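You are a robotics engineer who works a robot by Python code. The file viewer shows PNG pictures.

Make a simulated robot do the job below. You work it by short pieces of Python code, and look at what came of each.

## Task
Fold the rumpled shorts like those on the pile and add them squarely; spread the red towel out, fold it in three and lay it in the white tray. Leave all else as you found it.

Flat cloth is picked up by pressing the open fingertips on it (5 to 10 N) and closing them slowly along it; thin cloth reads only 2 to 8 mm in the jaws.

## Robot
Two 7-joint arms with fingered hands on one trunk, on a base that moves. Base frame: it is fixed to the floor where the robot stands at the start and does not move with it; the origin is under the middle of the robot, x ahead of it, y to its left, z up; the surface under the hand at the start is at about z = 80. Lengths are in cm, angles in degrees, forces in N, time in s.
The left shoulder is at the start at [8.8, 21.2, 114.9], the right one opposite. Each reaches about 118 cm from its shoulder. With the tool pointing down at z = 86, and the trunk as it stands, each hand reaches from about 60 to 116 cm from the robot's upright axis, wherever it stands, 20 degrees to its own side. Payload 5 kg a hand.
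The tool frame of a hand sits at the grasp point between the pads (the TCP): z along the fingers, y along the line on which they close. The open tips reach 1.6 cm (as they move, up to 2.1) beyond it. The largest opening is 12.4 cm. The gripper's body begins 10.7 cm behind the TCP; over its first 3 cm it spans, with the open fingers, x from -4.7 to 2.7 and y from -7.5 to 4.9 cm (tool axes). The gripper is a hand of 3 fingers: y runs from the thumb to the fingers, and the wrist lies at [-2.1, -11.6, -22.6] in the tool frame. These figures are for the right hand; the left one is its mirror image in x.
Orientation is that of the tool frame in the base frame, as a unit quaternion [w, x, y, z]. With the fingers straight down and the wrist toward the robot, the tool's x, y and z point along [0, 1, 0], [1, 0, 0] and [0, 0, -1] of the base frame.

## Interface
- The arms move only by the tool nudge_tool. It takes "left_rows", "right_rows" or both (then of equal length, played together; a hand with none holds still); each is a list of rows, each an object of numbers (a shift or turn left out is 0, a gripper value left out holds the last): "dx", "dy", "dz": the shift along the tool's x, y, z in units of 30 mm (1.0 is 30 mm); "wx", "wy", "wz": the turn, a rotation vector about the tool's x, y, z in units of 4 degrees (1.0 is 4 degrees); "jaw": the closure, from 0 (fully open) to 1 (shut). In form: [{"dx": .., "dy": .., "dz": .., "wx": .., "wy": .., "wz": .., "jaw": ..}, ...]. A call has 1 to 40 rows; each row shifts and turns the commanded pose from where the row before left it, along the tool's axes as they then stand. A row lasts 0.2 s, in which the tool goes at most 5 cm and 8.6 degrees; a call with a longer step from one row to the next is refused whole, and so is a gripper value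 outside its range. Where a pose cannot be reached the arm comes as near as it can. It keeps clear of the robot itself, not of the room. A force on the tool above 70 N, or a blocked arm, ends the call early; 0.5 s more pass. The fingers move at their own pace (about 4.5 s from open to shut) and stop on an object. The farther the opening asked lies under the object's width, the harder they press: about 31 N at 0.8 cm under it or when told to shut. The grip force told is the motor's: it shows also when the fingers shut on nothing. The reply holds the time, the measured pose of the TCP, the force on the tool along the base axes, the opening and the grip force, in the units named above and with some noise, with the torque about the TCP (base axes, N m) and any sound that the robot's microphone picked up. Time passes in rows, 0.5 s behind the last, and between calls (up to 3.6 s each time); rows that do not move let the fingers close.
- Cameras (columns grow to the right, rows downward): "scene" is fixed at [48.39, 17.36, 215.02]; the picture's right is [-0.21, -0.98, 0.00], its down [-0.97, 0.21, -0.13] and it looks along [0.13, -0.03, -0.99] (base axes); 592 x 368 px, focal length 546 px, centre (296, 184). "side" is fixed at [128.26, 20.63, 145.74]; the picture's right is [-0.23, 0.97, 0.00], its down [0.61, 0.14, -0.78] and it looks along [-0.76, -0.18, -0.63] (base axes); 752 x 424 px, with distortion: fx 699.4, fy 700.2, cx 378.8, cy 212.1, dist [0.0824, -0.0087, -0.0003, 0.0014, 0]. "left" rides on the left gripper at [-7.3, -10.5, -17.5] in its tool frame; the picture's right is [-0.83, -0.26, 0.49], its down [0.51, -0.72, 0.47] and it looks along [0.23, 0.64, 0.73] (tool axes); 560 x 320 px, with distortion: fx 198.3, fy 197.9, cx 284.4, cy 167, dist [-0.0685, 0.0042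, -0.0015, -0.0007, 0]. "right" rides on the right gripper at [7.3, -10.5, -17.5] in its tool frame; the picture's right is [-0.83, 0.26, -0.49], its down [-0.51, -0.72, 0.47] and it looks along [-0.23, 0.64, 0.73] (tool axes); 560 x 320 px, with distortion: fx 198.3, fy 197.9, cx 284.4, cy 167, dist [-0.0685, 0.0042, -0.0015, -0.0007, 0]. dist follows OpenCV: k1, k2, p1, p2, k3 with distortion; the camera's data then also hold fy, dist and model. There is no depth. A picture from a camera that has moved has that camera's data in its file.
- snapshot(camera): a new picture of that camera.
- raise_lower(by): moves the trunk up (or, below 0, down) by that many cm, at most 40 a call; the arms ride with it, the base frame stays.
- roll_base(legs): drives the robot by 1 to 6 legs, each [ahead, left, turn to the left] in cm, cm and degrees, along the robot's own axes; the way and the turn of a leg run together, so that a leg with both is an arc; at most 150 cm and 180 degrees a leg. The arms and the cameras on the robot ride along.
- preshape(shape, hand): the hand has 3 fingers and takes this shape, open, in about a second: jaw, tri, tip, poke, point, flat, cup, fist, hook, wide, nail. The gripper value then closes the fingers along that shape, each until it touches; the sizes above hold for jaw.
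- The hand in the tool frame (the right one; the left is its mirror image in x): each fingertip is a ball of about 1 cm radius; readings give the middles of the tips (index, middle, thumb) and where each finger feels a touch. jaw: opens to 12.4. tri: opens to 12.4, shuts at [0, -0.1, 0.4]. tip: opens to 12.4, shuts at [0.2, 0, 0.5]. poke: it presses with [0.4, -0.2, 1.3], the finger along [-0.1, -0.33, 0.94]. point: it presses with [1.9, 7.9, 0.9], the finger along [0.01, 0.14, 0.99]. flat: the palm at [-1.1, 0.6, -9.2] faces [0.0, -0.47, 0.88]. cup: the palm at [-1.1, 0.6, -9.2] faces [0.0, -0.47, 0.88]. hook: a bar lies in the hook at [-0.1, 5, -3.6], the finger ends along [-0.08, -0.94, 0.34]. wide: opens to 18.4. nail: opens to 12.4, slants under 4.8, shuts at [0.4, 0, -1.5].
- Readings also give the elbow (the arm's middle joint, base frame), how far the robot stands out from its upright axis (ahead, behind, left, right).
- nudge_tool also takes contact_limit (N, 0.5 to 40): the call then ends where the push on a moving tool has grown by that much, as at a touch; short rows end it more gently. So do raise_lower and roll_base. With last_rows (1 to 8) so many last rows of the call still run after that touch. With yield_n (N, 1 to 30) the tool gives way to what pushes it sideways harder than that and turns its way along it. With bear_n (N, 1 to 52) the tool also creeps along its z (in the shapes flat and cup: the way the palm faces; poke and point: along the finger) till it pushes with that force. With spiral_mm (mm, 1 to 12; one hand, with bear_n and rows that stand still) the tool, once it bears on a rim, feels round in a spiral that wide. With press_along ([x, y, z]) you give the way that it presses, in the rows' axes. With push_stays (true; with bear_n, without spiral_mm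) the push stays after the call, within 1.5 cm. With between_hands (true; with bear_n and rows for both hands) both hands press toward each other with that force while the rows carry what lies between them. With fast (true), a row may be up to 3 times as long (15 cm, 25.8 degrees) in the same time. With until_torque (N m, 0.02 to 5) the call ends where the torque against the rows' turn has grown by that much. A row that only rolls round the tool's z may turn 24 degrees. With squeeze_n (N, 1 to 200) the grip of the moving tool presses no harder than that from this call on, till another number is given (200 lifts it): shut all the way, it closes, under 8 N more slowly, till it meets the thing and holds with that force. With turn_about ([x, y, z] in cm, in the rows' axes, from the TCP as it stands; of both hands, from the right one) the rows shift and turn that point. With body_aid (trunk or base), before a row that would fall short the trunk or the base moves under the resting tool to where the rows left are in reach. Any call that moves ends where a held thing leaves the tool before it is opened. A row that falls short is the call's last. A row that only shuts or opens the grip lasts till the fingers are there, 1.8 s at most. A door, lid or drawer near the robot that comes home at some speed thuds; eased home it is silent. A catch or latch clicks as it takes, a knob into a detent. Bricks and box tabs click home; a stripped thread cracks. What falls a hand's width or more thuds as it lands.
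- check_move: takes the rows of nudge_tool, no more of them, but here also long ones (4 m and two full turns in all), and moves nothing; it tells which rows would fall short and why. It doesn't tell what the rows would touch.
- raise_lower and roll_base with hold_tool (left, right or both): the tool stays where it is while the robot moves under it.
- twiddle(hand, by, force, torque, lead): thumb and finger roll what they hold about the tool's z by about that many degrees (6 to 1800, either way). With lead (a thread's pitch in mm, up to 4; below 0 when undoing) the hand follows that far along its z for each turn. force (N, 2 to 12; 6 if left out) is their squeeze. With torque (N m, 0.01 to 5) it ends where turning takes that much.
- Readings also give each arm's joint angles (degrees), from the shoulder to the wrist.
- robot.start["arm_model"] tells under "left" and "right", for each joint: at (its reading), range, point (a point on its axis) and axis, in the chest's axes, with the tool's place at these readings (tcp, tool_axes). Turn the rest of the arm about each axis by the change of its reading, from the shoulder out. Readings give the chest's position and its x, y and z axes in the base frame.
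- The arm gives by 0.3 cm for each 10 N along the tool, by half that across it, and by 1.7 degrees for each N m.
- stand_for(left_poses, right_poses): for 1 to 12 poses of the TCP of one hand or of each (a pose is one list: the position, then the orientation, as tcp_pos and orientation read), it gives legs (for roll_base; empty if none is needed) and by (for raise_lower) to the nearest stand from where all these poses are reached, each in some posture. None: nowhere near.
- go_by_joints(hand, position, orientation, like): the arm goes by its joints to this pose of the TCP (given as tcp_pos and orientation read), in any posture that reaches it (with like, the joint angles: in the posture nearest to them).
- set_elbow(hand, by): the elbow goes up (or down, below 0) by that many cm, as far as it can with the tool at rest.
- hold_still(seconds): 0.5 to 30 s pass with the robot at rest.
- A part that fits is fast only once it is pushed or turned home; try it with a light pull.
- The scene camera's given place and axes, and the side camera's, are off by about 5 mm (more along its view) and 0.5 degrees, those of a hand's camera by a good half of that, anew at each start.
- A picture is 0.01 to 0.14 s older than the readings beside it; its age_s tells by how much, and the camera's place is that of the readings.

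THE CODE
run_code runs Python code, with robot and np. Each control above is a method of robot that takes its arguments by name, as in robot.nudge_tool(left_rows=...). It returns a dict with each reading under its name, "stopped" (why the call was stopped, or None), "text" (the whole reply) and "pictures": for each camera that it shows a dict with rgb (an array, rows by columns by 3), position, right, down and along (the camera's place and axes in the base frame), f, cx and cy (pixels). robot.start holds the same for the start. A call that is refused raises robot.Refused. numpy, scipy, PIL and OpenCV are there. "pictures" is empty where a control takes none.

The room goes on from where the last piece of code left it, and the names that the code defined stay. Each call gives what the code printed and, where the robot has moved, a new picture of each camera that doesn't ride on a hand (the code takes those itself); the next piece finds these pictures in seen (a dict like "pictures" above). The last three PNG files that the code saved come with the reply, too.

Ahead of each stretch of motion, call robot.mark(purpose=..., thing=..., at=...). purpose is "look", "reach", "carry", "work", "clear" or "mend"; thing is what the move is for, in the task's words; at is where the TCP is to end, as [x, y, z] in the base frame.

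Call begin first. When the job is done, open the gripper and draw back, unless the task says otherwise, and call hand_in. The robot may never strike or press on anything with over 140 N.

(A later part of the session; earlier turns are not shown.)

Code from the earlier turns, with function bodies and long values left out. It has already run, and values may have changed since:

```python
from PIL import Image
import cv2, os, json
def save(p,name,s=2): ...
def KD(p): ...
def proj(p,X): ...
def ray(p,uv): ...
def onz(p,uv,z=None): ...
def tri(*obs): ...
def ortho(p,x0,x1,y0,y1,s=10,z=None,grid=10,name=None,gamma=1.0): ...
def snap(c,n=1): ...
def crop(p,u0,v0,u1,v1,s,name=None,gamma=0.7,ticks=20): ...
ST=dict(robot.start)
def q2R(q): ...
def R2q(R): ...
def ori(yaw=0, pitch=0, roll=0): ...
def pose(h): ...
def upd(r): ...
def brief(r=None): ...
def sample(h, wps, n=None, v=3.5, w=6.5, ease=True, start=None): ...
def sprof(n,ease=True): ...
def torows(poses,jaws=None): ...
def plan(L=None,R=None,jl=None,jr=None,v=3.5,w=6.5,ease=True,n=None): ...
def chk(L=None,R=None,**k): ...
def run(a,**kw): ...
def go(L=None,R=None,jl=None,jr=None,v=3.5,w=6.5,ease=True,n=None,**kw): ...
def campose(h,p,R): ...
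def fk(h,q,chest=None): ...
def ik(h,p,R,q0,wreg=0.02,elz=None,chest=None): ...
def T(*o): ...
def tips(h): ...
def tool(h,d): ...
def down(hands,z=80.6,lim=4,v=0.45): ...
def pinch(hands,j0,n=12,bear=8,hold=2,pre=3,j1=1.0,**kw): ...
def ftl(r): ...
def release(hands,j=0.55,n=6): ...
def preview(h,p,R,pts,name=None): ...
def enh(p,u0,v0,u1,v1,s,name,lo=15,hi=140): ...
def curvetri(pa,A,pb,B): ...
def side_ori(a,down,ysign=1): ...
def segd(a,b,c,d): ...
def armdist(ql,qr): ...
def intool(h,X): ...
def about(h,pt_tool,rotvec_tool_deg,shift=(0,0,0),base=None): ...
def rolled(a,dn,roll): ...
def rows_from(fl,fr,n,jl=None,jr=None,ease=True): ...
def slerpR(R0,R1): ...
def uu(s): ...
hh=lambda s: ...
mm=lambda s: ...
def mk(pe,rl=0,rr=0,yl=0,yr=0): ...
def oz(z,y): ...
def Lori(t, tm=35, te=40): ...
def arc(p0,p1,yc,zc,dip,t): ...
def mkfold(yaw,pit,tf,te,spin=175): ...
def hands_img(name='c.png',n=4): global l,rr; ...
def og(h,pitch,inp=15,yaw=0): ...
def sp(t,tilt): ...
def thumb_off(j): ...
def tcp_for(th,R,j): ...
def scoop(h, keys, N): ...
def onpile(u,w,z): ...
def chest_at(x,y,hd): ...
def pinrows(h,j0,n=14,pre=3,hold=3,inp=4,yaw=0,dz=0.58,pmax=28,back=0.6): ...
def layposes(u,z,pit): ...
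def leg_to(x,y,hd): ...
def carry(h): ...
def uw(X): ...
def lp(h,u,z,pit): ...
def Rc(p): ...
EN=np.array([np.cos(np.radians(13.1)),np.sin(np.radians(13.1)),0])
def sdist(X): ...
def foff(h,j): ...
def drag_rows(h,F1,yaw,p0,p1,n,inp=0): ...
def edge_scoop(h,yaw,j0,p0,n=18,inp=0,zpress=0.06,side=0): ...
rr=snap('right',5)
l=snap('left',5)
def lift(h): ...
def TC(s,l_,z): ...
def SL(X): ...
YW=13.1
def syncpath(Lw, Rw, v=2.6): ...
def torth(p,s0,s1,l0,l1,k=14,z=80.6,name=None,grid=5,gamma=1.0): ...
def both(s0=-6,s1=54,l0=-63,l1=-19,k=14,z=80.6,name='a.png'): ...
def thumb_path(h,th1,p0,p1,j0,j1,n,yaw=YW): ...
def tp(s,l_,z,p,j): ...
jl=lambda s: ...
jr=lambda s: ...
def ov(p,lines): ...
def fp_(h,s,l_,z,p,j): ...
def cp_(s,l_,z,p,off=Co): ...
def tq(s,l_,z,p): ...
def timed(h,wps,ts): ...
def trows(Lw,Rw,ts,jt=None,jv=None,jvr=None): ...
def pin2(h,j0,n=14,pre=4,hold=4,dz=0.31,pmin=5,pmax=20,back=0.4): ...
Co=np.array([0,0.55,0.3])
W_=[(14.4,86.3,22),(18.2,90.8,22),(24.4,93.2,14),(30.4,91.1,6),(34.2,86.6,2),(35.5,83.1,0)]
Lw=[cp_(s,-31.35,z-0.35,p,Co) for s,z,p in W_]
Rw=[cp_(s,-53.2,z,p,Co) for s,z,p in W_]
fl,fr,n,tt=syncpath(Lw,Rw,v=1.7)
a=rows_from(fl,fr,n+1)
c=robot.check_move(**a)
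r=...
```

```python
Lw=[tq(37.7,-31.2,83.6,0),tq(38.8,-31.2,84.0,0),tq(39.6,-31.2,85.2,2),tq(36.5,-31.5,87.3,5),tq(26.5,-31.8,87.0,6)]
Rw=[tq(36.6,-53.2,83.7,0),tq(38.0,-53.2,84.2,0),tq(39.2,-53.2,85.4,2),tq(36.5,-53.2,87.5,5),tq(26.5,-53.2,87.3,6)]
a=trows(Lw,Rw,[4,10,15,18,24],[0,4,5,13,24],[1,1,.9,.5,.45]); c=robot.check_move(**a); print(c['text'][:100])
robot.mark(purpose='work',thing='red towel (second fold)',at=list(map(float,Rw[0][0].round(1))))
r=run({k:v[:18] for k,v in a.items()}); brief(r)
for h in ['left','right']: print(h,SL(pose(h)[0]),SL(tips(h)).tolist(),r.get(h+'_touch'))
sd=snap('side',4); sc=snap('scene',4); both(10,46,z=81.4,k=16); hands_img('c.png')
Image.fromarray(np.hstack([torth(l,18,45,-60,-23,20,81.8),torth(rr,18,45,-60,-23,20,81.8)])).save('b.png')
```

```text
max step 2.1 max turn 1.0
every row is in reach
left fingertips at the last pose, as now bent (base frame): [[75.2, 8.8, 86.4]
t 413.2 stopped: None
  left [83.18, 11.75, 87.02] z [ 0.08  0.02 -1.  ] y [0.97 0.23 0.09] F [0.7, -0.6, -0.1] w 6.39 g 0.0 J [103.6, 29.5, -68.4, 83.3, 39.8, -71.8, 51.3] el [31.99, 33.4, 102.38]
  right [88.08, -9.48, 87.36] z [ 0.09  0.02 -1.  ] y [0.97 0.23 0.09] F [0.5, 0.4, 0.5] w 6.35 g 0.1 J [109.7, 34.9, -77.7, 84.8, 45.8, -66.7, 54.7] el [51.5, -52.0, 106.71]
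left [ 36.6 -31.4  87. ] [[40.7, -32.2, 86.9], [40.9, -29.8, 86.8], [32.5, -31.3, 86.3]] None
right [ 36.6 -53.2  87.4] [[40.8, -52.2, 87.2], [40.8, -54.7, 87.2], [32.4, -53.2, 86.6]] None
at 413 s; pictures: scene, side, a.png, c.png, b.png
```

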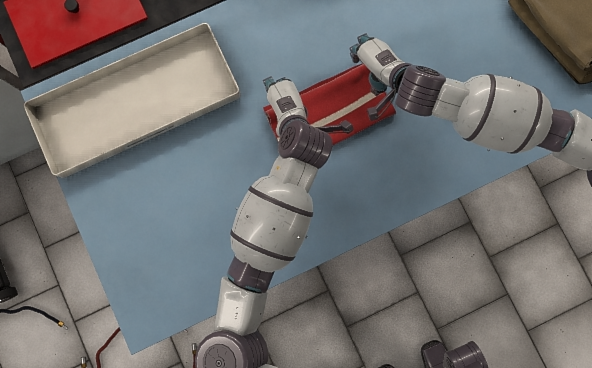

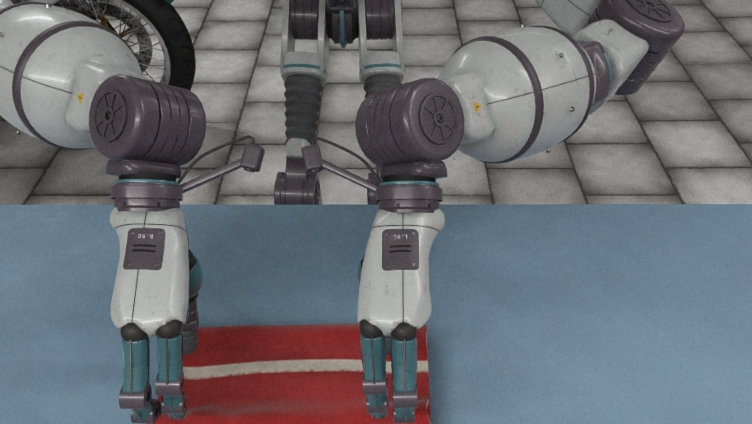

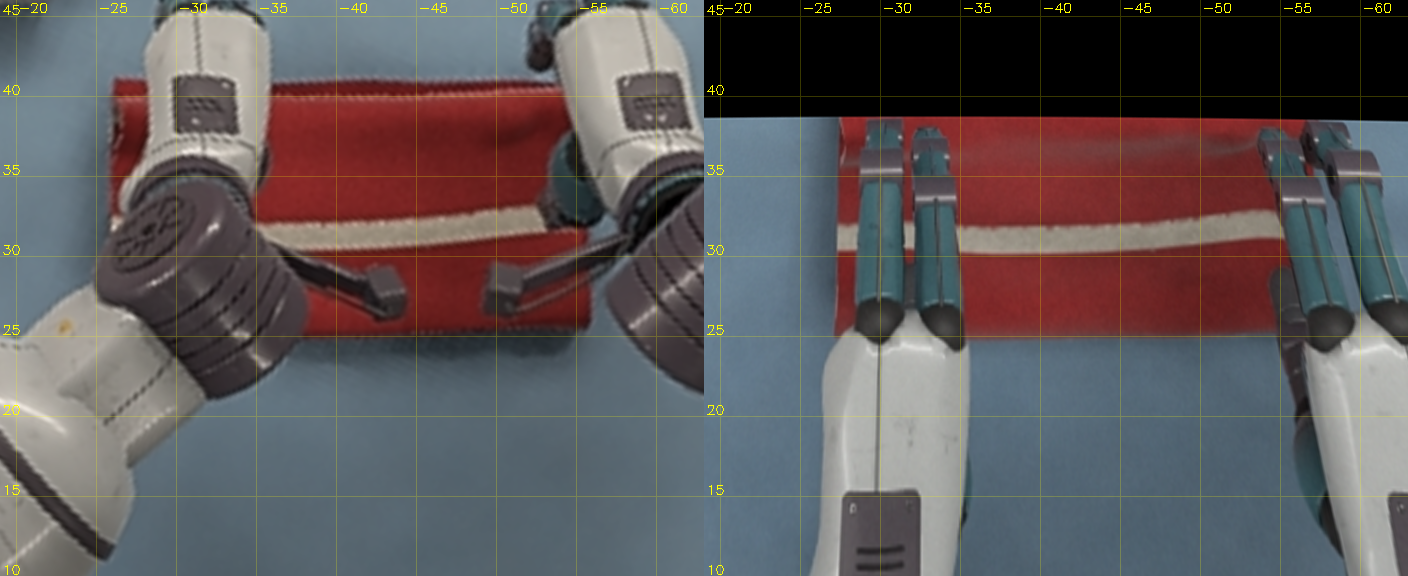

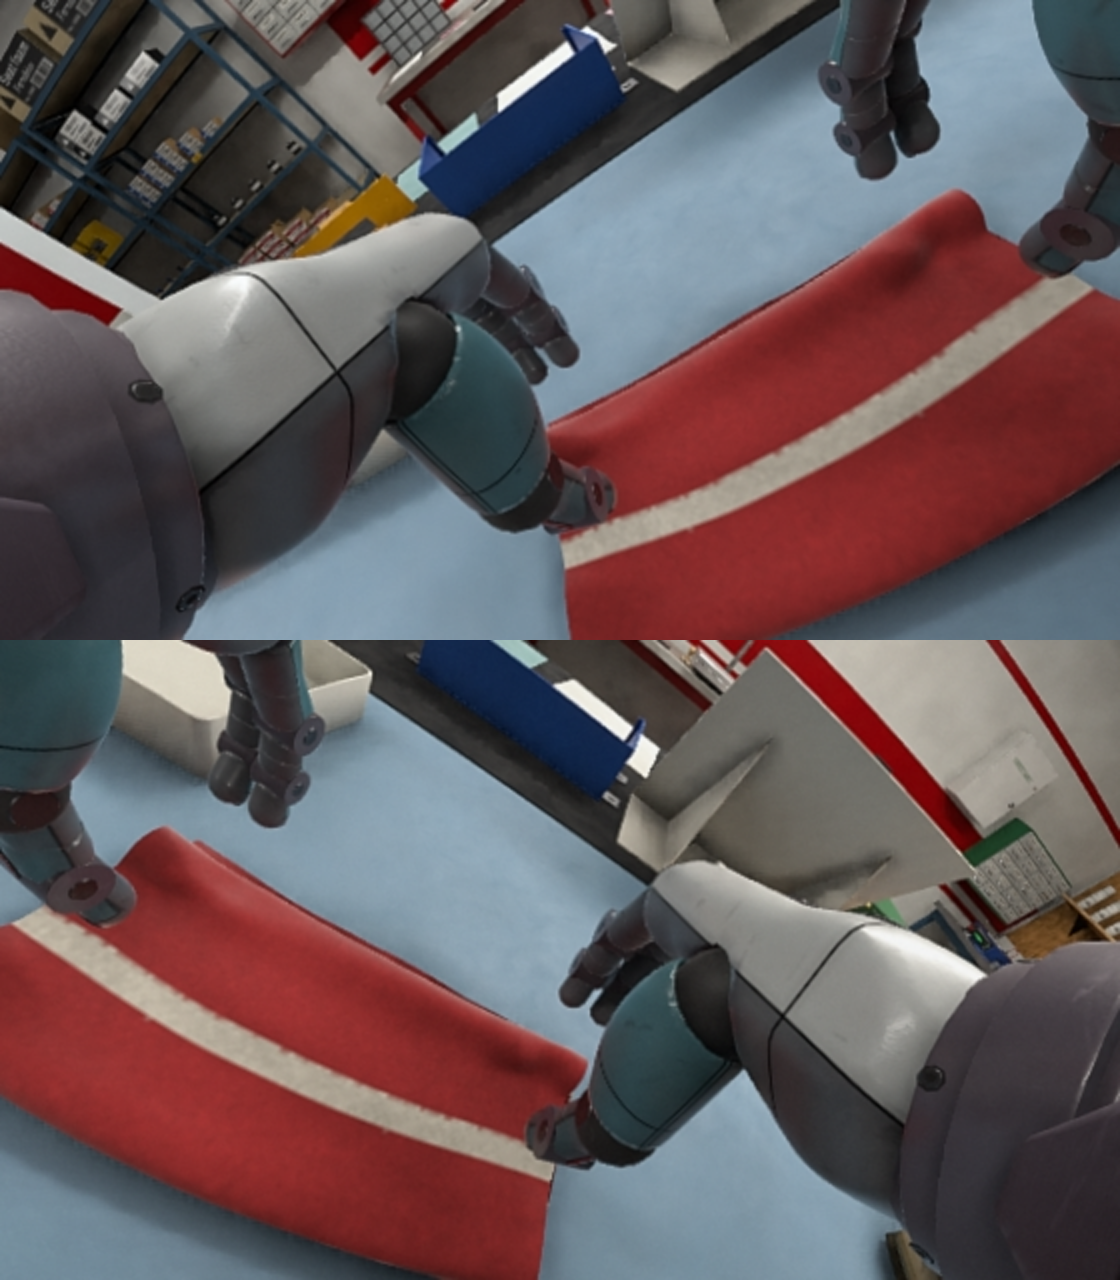

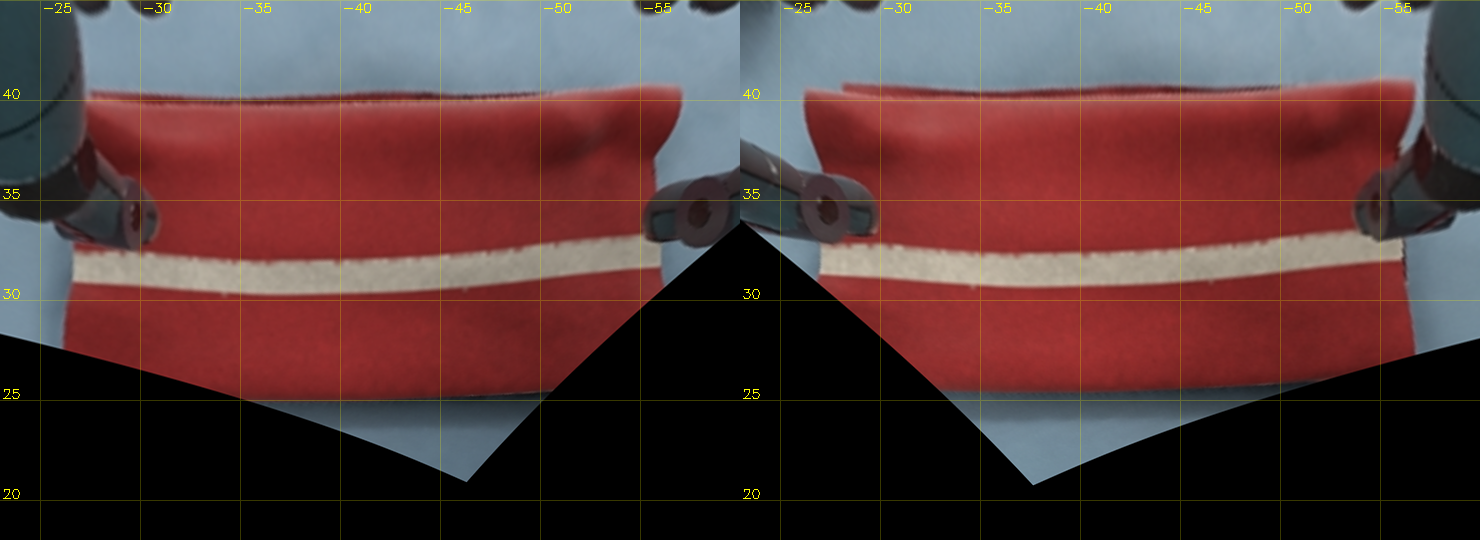

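```python
Lw=[fp_('left',32.6,-30.7,86.6,6,.46),fp_('left',31.0,-30.55,84.2,6,.46),fp_('left',30.9,-30.55,82.2,6,.46)]
Rw=[fp_('right',33.1,-53.2,86.9,6,.46),fp_('right',31.5,-53.1,84.5,6,.46),fp_('right',31.4,-53.05,82.5,6,.46)]
a=trows(Lw,Rw,[5,8,12],[0,12],[.46,.46]); c=robot.check_move(**a); print(c['text'][:400])
robot.mark(purpose='reach',thing='red towel (folded)',at=list(map(float,Rw[-1][0].round(1))))
r=run(a); brief(r)
for h in ['left','right']: print(h,SL(pose(h)[0]),SL(tips(h)).tolist(),r.get(h+'_touch'))
sd=snap('side',4); sc=snap('scene',4); both(10,46,z=81.4,k=16); hands_img('c.png')
```

```text
max step 2.27 max turn 0.2
every row is in reach
left fingertips at the last pose, as now bent (base frame): [[77.5, 10.0, 82.2], [77.0, 12.3, 82.2], [69.1, 9.0, 81.4]]
right fingertips at the last pose, as now bent (base frame): [[82.6, -9.4, 82.5], [83.1, -11.7, 82.5], [74.6, -12.3, 81.8]]
t 416.0 stopped: None
  left [73.28, 9.79, 82.34] z [ 0.1   0.02 -0.99] y [0.97 0.23 0.11] F [0.6, -0.4, 1.0] w 6.62 g 0.1 J [96.8, 37.3, -69.7, 101.3, 33.6, -75.0, 61.2] el [26.1, 37.68, 99.0]
  right [78.69, -11.21, 82.67] z [ 0.1   0.03 -0.99] y [0.97 0.23 0.1 ] F [-0.1, 0.5, 1.5] w 6.64 g 0.1 J [104.3, 41.5, -79.3, 101.4, 38.0, -70.1, 65.4] el [48.68, -57.39, 104.0]
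left [ 26.5 -31.   82.3] [[30.9, -31.8, 82.3], [30.9, -29.6, 82.3], [22.2, -31.0, 81.5]] None
right [ 27.  -52.7  82.7] [[31.4, -51.8, 82.6], [31.4, -54.2, 82.6], [22.7, -52.7, 81.8]] None
at 416 s; pictures: scene, side, a.png, c.png
```

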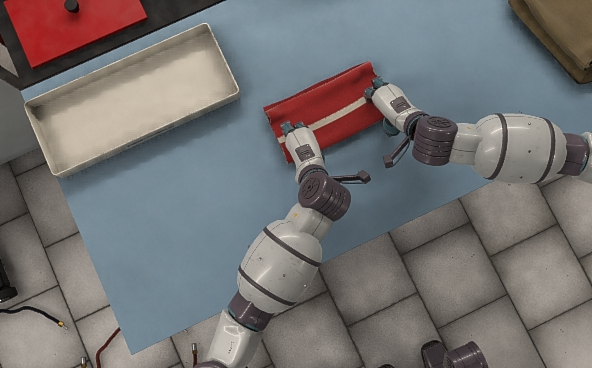

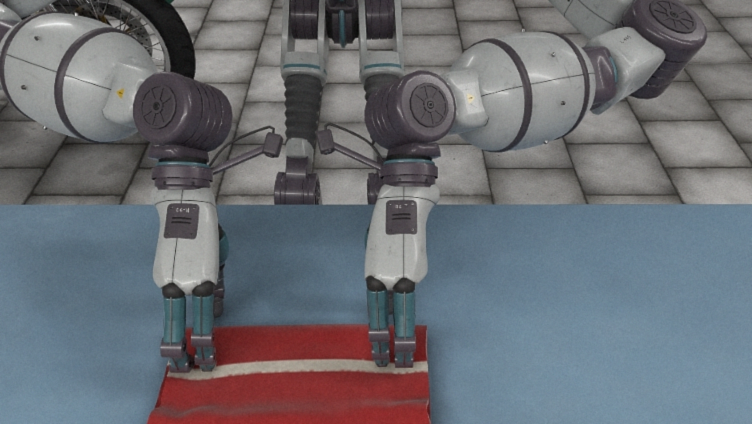

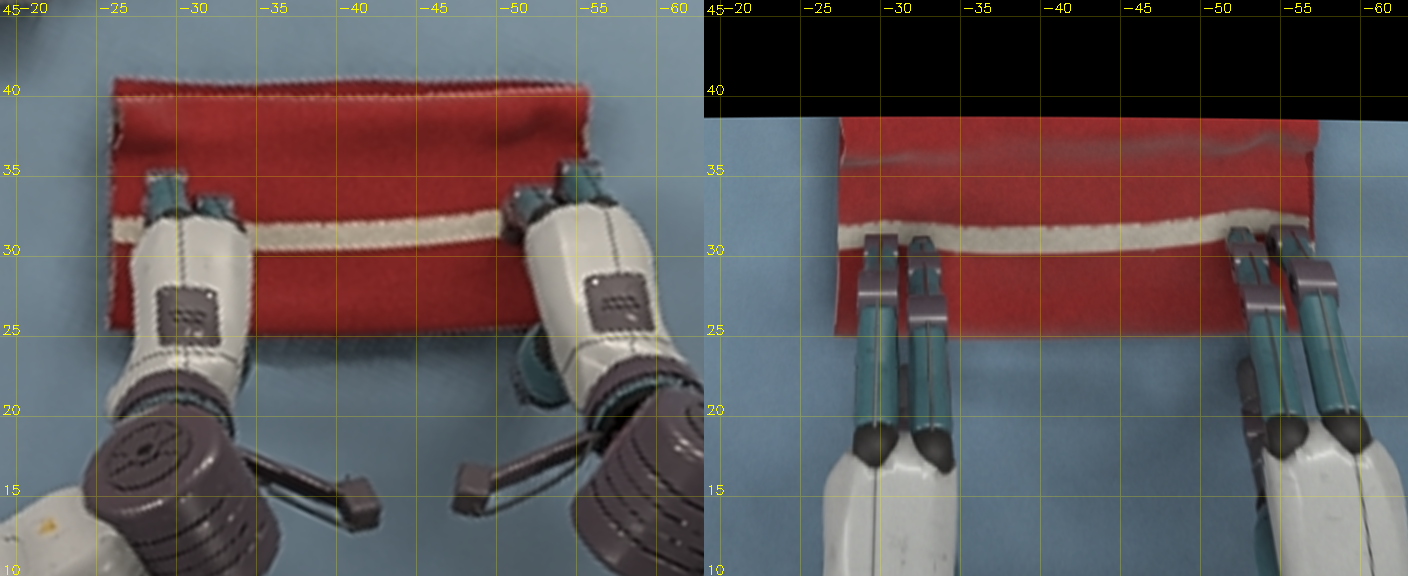

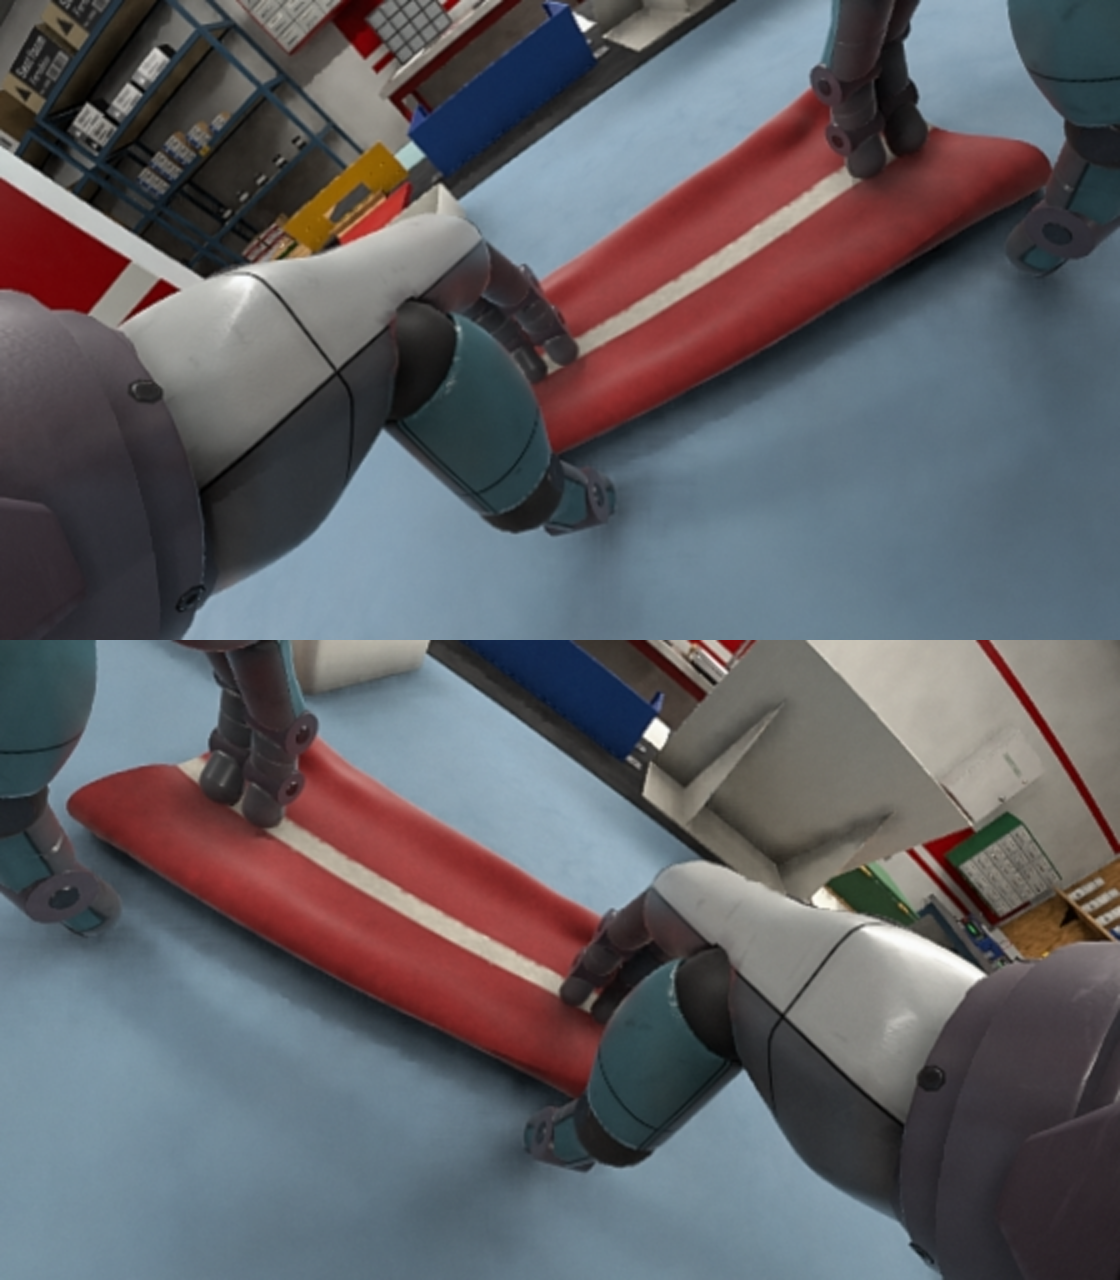

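```python
a={h+'_rows':pin2(h,0.46,n=16,pre=5,hold=4,dz=0.44,pmin=6,pmax=22,back=0.6) for h in ['left','right']}
r=upd(robot.nudge_tool(**a,bear_n=5)); brief(r)
for h in ['left','right']: print(h,SL(pose(h)[0]),SL(tips(h)).tolist(),r[h+'_fingertips'],r.get(h+'_touch'))
sd=snap('side',4); sc=snap('scene',4); both(10,46,z=81.4,k=16); hands_img('c.png')
```

```text
t 421.5 stopped: None
  left [75.73, 10.4, 82.01] z [ 0.36  0.09 -0.93] y [0.91 0.21 0.37] F [0.8, -0.6, 4.9] w 0.56 g 31.2 J [91.7, 38.2, -69.9, 103.6, 13.7, -67.5, 68.2] el [24.0, 37.89, 96.0]
  right [81.15, -10.44, 82.3] z [ 0.37  0.09 -0.93] y [0.9  0.22 0.38] F [-1.6, 1.1, 4.6] w 1.15 g 31.0 J [98.7, 42.4, -78.9, 103.9, 15.9, -64.0, 74.5] el [47.21, -58.31, 100.7]
left [ 29.1 -31.   82. ] [[30.5, -32.2, 82.0], [30.3, -29.3, 82.1], [28.6, -31.3, 81.7]] [[-1.23, 1.33, 0.57], [1.62, 1.17, 0.41], [-0.27, -0.62, 0.11]] None
right [ 29.6 -52.5  82.3] [[31.4, -51.9, 82.5], [31.3, -54.1, 82.6], [29.0, -52.4, 81.9]] [[0.69, 1.71, 0.49], [-1.61, 1.62, 0.29], [0.1, -0.75, 0.12]] None
at 422 s; pictures: scene, side, a.png, c.png
```

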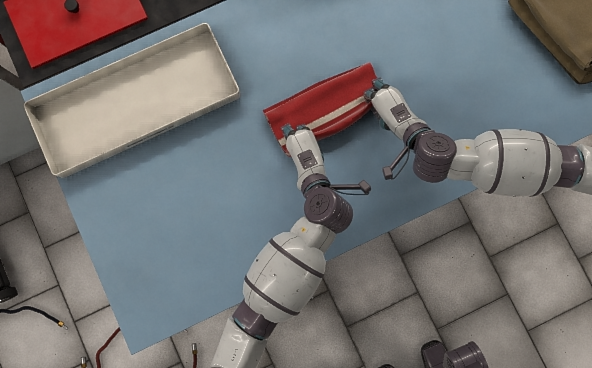

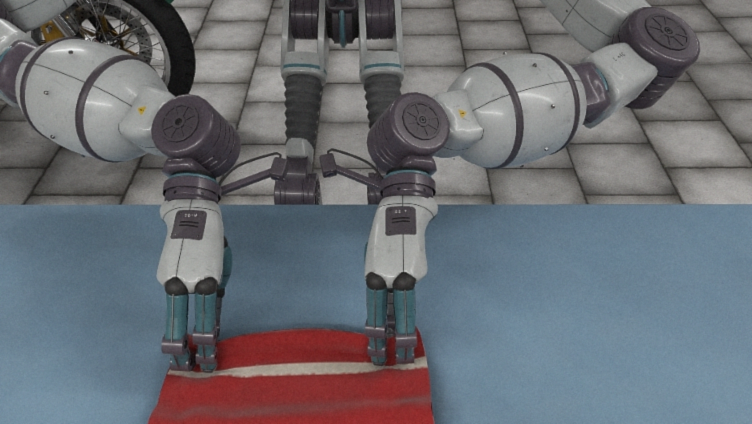

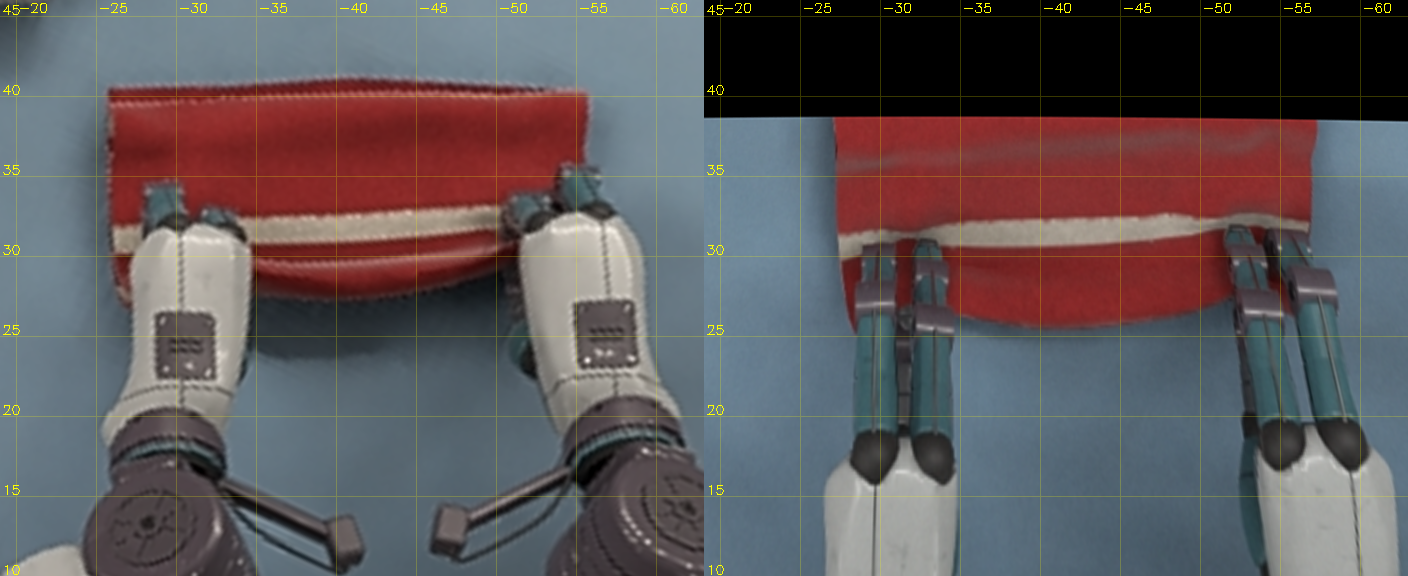

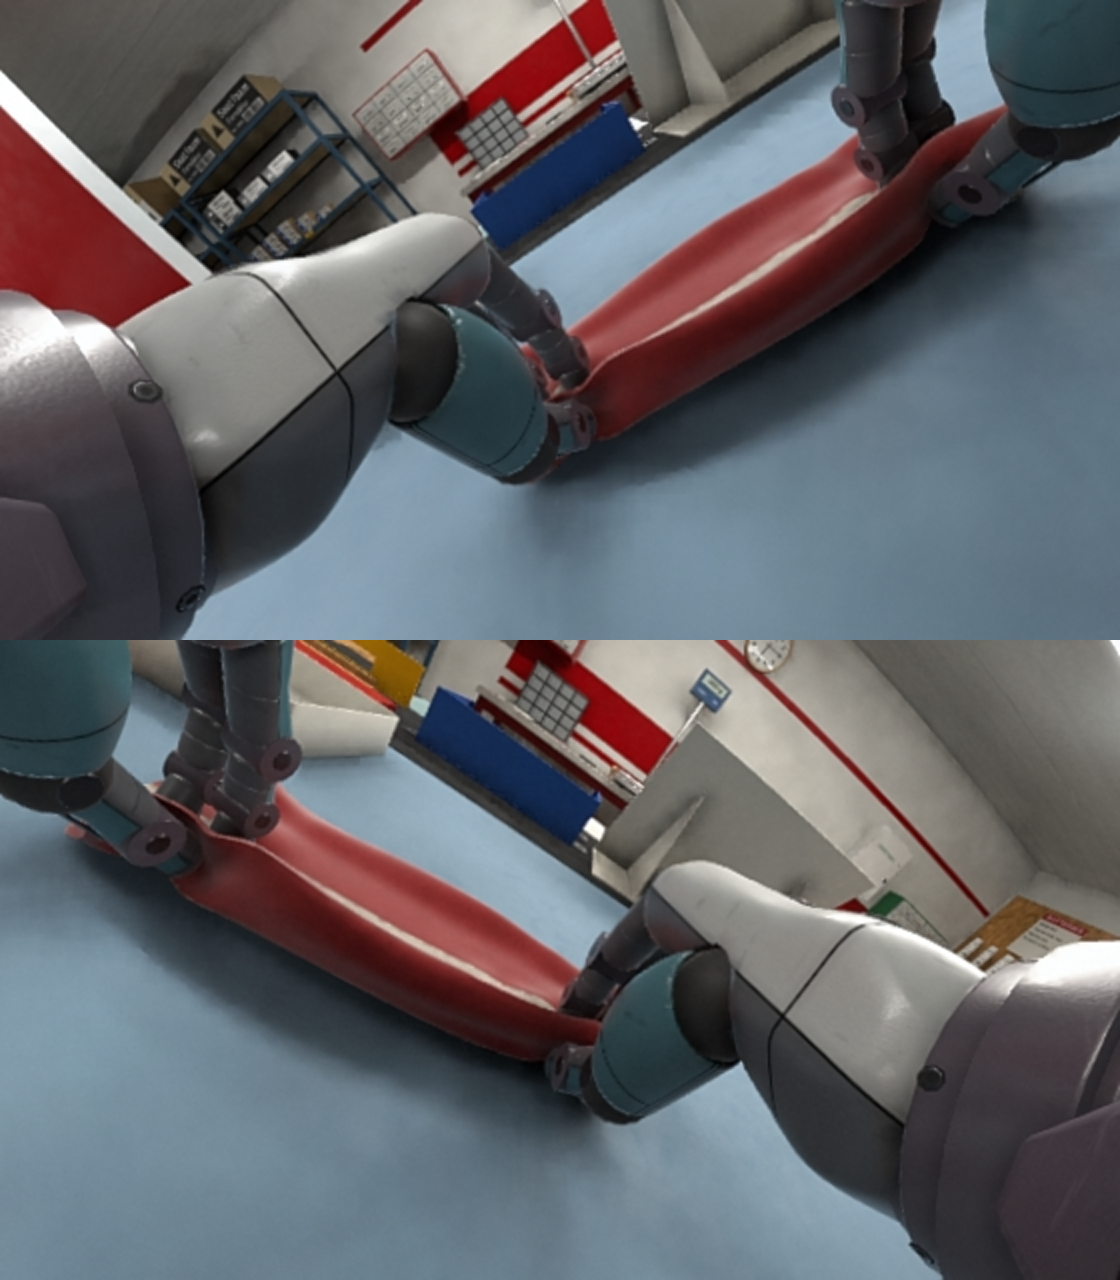

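```python
print(SL(np.array([(98.7,75,85),(109.8,27,85),(90.3,22.5,85),(79.3,70.7,85)])))
Lw=[tq(30.6,-31.0,86.5,22),tq(35.0,-31.0,92.5,18),tq(37.0,-31.0,99.2,15)]
Rw=[tq(31.0,-52.5,86.8,22),tq(35.2,-52.6,92.8,18),tq(37.0,-52.6,99.5,15)]
a=trows(Lw,Rw,[5,11,17]); c=robot.check_move(**a); print(c['text'][:100])
robot.mark(purpose='carry',thing='red towel (folded)',at=list(map(float,Rw[-1][0].round(1))))
r=run(a); brief(r)
for h in ['left','right']: print(h,SL(pose(h)[0]),SL(tips(h)).tolist(),r[h+'_fingertips'],r.get(h+'_touch'))
sd=snap('side',4); sc=snap('scene',4); hands_img('c.png')
Image.fromarray(cv2.resize(sd['rgb'][120:424,50:500],None,fx=3,fy=3,interpolation=cv2.INTER_CUBIC)).save('b.png')
Image.fromarray(cv2.resize(sc['rgb'][20:200,200:440],None,fx=5,fy=5,interpolation=cv2.INTER_CUBIC)).save('a.png')
```

```text
[[ 66.1  26.7  85. ]
 [ 66.  -22.5  85. ]
 [ 46.  -22.5  85. ]
 [ 46.2  26.9  85. ]]
max step 1.33 max turn 0.67
every row is in reach
left fingertips at the last pose, as now bent (base frame): [[85.2, 11.4, 98.8
t 425.4 stopped: None
  left [83.57, 12.19, 98.98] z [ 0.26  0.06 -0.96] y [0.94 0.22 0.26] F [1.0, -1.8, 0.2] w 0.22 g 31.4 J [107.7, 31.8, -64.8, 90.0, 35.6, -73.7, 52.9] el [31.5, 35.09, 105.79]
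  right [88.51, -8.96, 99.24] z [ 0.25  0.06 -0.97] y [0.94 0.21 0.26] F [-0.2, 1.6, 0.1] w 0.95 g 30.6 J [113.7, 36.4, -73.5, 90.8, 40.5, -70.0, 57.0] el [51.59, -53.12, 110.01]
left [ 37.1 -31.   99. ] [[38.6, -31.5, 98.8], [37.9, -29.6, 98.9], [36.5, -31.3, 98.6]] [[-0.44, 1.4, 0.56], [1.49, 0.77, 0.33], [-0.3, -0.69, 0.16]] None
right [ 37.1 -52.7  99.2] [[38.8, -52.1, 99.1], [38.6, -54.3, 99.3], [36.4, -52.6, 98.9]] [[0.72, 1.57, 0.54], [-1.53, 1.45, 0.29], [0.12, -0.73, 0.18]] None
at 427 s; pictures: scene, side, c.png, b.png, a.png
```

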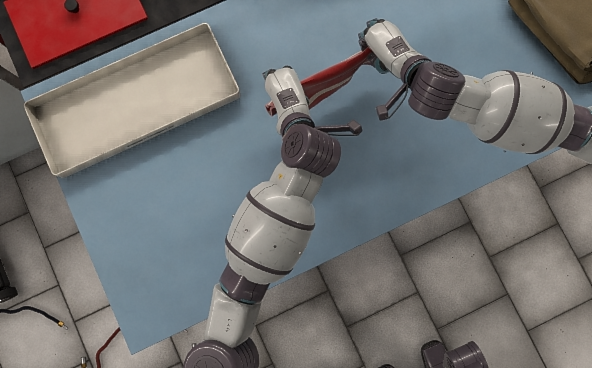

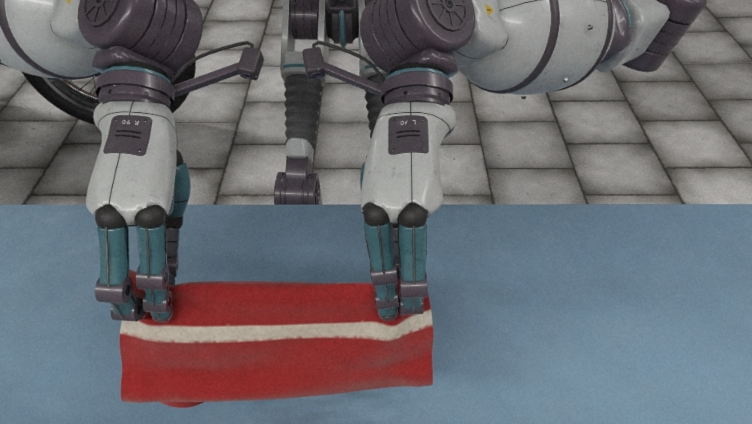

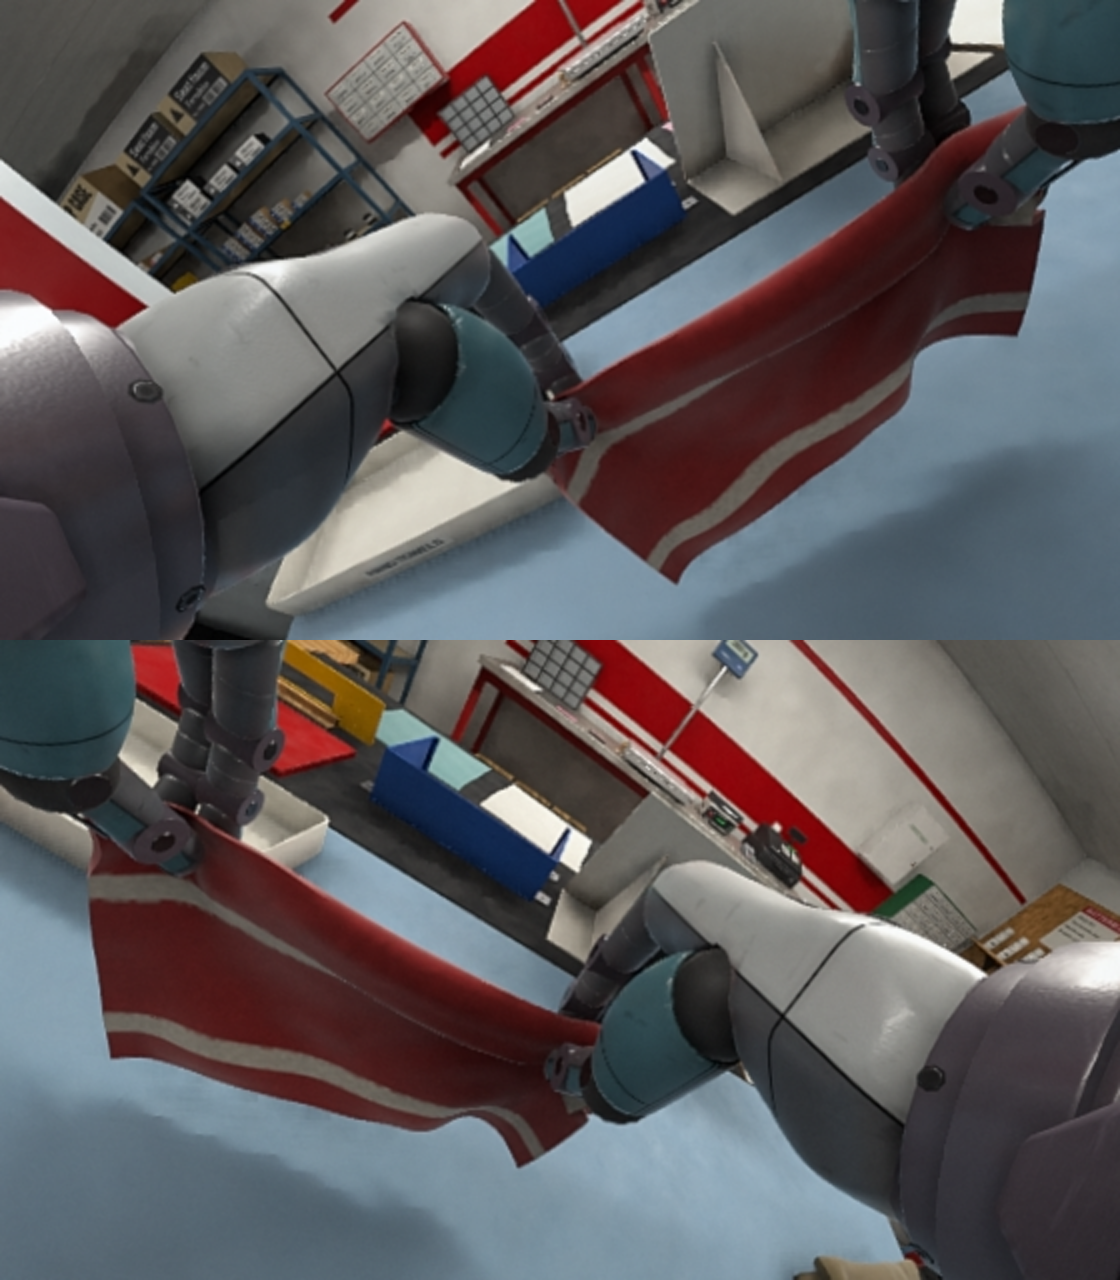

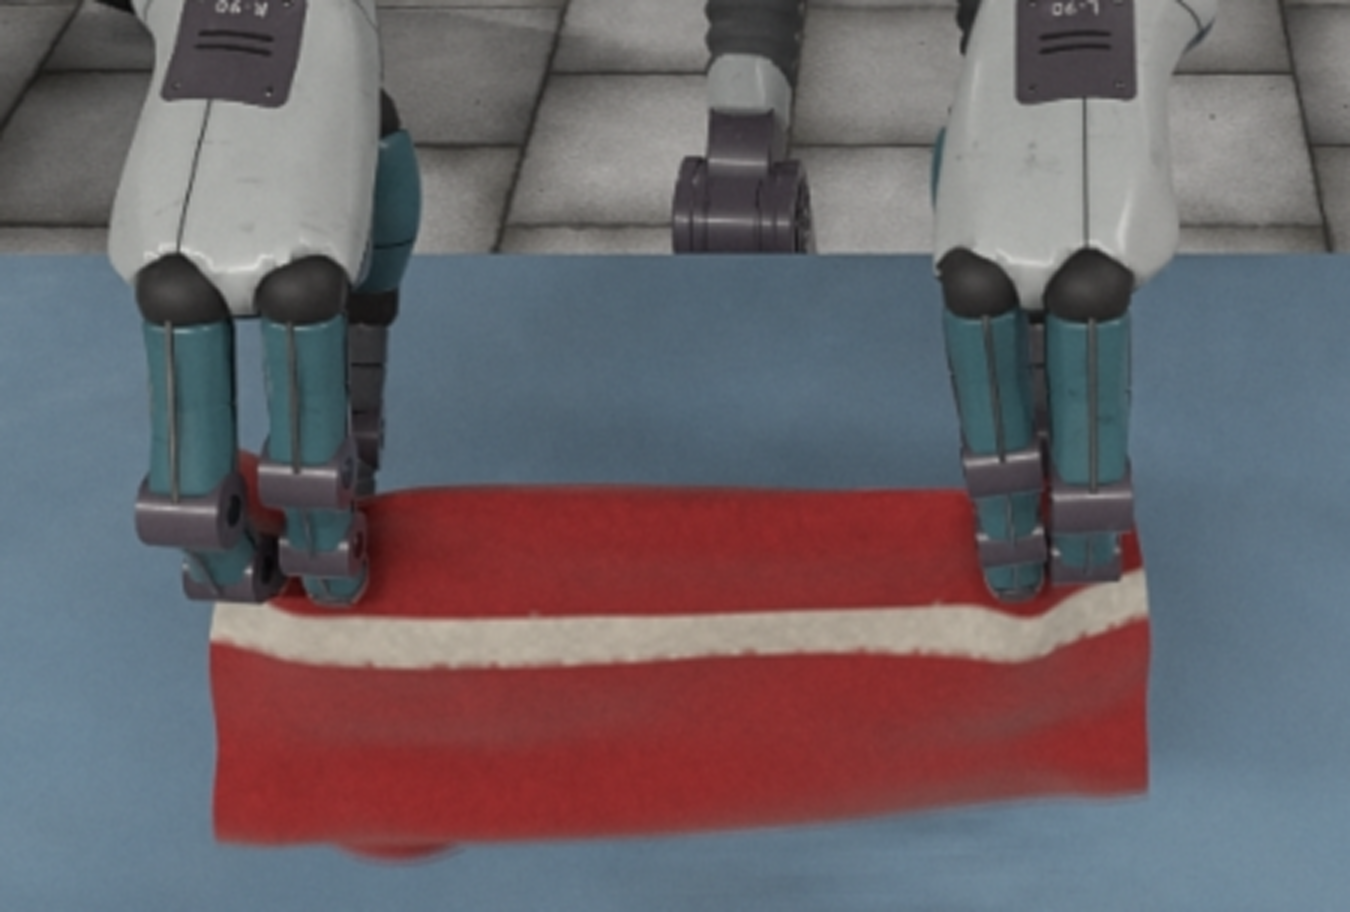

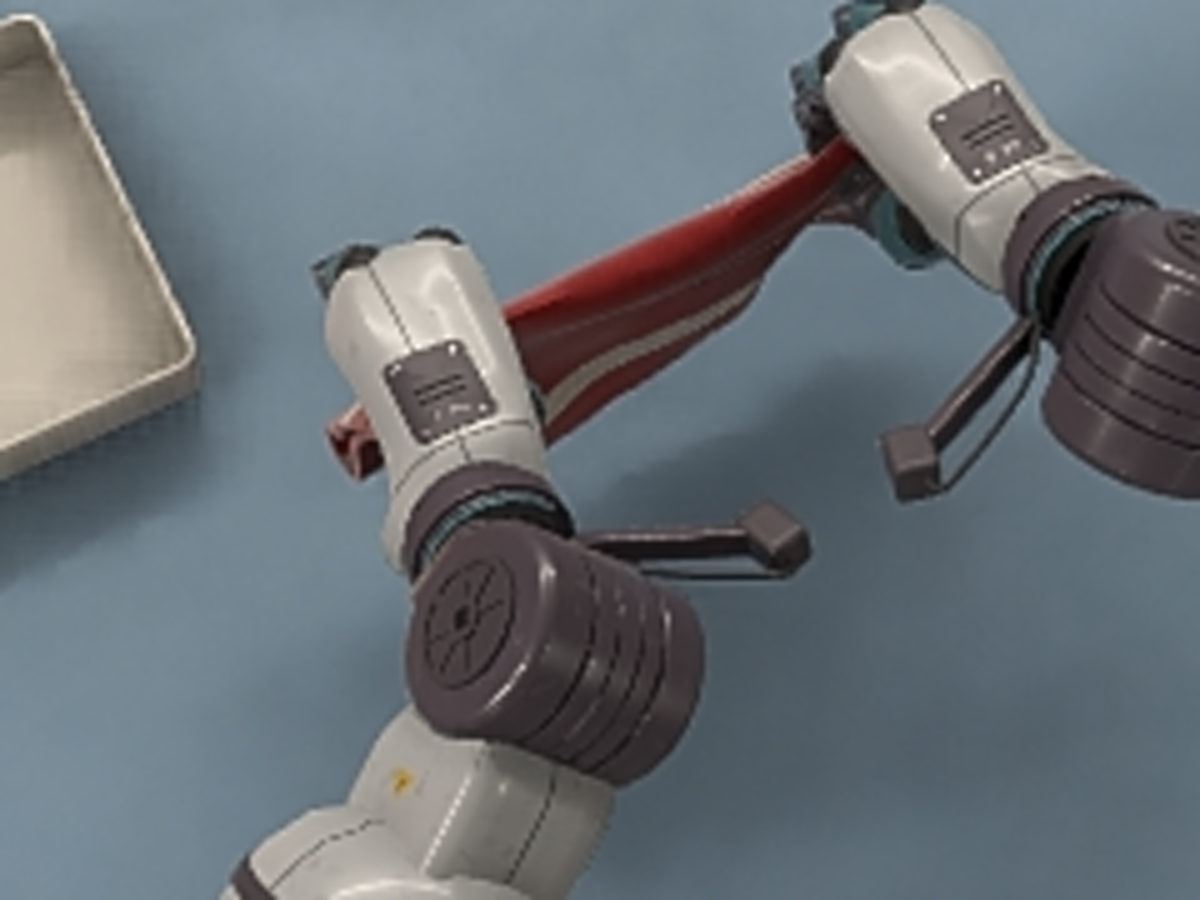

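```python
print('hem L',SL(T((l,(339.5,291.5)),(rr,(55.5,208.5)))[0]))
print('hem R',SL(T((l,(509,168)),(rr,(259.5,263)))[0]))
print('hem R bump',SL(T((l,(452,201)),(rr,(210,246)))[0]))
def ons(p,uv,s):
    o=np.array(p['position']); X=onz(p,uv,60); d=X-o; k=(s-sdist(o))/(sdist(X)-sdist(o)); return o+k*d
for s in (37,38,39,40):
    print(s,'loop L',SL(ons(sd,(433,385),s)),'mid',SL(ons(sd,(280,397),s)),'loop R',SL(ons(sd,(122,400),s)),'stripe3',SL(ons(sd,(280,331),s)))
print('loop L',SL(T((sd,(433,385)),(sc,(200+333/5,20+435/5)))[0]))
torth(sc,40,72,-28,32,16,85,name='a.png')
for bs,bl in [(-45,-10),(-48,-10),(-45,-14)]:
    b=TC(bs,bl,0); ch=chest_at(b[0],b[1],13.1); print('base',bs,bl,b.round(1))
    for h,lat in (('left',10),('right',-11.6)):
        q=ST[h+'_joint angles']
        for s,z,p in [(50,99,15),(61,95,15),(60,83,10),(52,83,-15)]:
            o=ik(h,TC(s,lat,z),ori(13.1,p),q,chest=ch); q=o[0]; print('  ',h,s,z,p,o[:3],SL(o[3]))
```

```text
hem L [ 33.6 -29.5  82.5]
hem R [ 37.1 -56.4  85.8]
hem R bump [ 37.2 -48.7  84.7]
37 loop L [ 37.  -27.3  85.6] mid [ 37.  -43.4  83.6] loop R [ 37.  -59.9  83.4] stripe3 [ 37.  -42.5  94. ]
38 loop L [ 38.  -27.4  87. ] mid [ 38.  -43.2  85. ] loop R [ 38.  -59.3  84.8] stripe3 [ 38.  -42.3  95.1]
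39 loop L [ 39.  -27.5  88.3] mid [ 39.  -42.9  86.4] loop R [ 39.  -58.8  86.1] stripe3 [ 39.  -42.1  96.3]
40 loop L [ 40.  -27.7  89.6] mid [ 40.  -42.7  87.7] loop R [ 40.  -58.2  87.5] stripe3 [ 40.  -41.9  97.4]
loop L [ 38.8 -27.1  87.9]
base -45 -10 [-1.2 14.1  0. ]
   left 50 99 15 (array([106.,  41., -63.,  92.,  41., -69.,  47.]), 0.0, 0.0) [  0.7  39.9 106. ]
   left 61 95 15 (array([108.,  31., -64.,  68.,  41., -58.,  38.]), 0.0, 0.0) [  5.1  32.7 106. ]
   left 60 83 10 (array([102.,  29., -66.,  64.,  41., -54.,  38.]), 0.0, 0.0) [  4.9  31.7 101. ]
   left 52 83 -15 (array([106.,  27., -65.,  60.,  58., -77.,  29.]), 0.0, 0.0) [  6.6  30.3 104. ]
   right 50 99 15 (array([115.,  26., -75.,  87.,  37., -74.,  62.]), 0.0, 0.0) [  7.7 -49.  110. ]
   right 61 95 15 (array([114.,  17., -76.,  63.,  38., -61.,  53.]), 0.0, 0.0) [ 10.3 -42.4 109. ]
   right 60 83 10 (array([108.,  15., -78.,  58.,  38., -57.,  53.]), 0.0, 0.0) [  9.7 -40.3 104. ]
   right 52 83 -15 (array([110.,  13., -73.,  54.,  57., -77.,  40.]), 0.0, 0.0) [ 10.2 -38.3 106. ]
base -48 -10 [-4.1 13.4  0. ]
   left 50 99 15 (array([107.,  39., -63.,  86.,  41., -67.,  45.]), 0.0, 0.0) [ -0.8  38.2 106. ]
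   left 61 95 15 (array([109.,  27., -64.,  60.,  43., -55.,  35.]), 0.01, 0.0) [  4.5  29.8 107. ]
   left 60 83 10 (array([104.,  26., -66.,  55.,  43., -52.,  34.]), 0.0, 0.0) [  3.3  29.  102. ]
   left 52 83 -15 (array([107.,  23., -64.,  51.,  58., -75.,  24.]), 0.0, 0.0) [  4.8  26.6 105. ]
   right 50 99 15 (array([115.,  24., -75.,  81.,  38., -71.,  59.]), 0.0, 0.0) [  6.  -47.6 110. ]
   right 61 95 15 (array([115.,  13., -75.,  54.,  40., -57.,  49.]), 0.01, 0.0) [  8.  -38.8 110. ]
   right 60 83 10 (array([109.,  11., -77.,  49.,  40., -53.,  48.]), 0.0, 0.0) [  7.3 -37.6 105. ]
   right 52 83 -15 (array([111.,   8., -71.,  43.,  58., -75.,  34.]), 0.0, 0.0) [  7.9 -34.7 107. ]
base -45 -14 [-0.3 10.2  0. ]
   left 50 99 15 (array([106.,  45., -62.,  91.,  43., -67.,  45.]), 0.0, 0.0) [ -0.8  38.2 106. ]
   left 61 95 15 (array([108.,  34., -64.,  68.,  44., -57.,  35.]), 0.0, 0.0) [  4.7  30.7 106. ]
   left 60 83 10 (array([102.,  32., -66.,  64.,  44., -53.,  35.]), 0.0, 0.0) [  4.5  29.8 102. ]
   left 52 83 -15 (array([106.,  30., -65.,  60.,  60., -76.,  26.]), 0.0, 0.0) [  5.   27.6 104. ]
   right 50 99 15 (array([115.,  22., -76.,  85.,  36., -75.,  63.]), 0.0, 0.0) [  9.4 -50.4 110. ]
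   right 61 95 15 (array([115.,  13., -76.,  60.,  37., -61.,  54.]), 0.0, 0.0) [ 10.3 -42.4 110. ]
   right 60 83 10 (array([109.,  11., -78.,  55.,  37., -57.,  54.]), 0.0, 0.0) [  9.5 -41.2 104. ]
   right 52 83 -15 (array([110.,   9., -72.,  51.,  56., -77.,  41.]), 0.0, 0.0) [ 10.9 -39.5 106. ]
at 427 s; pictures: a.png
```

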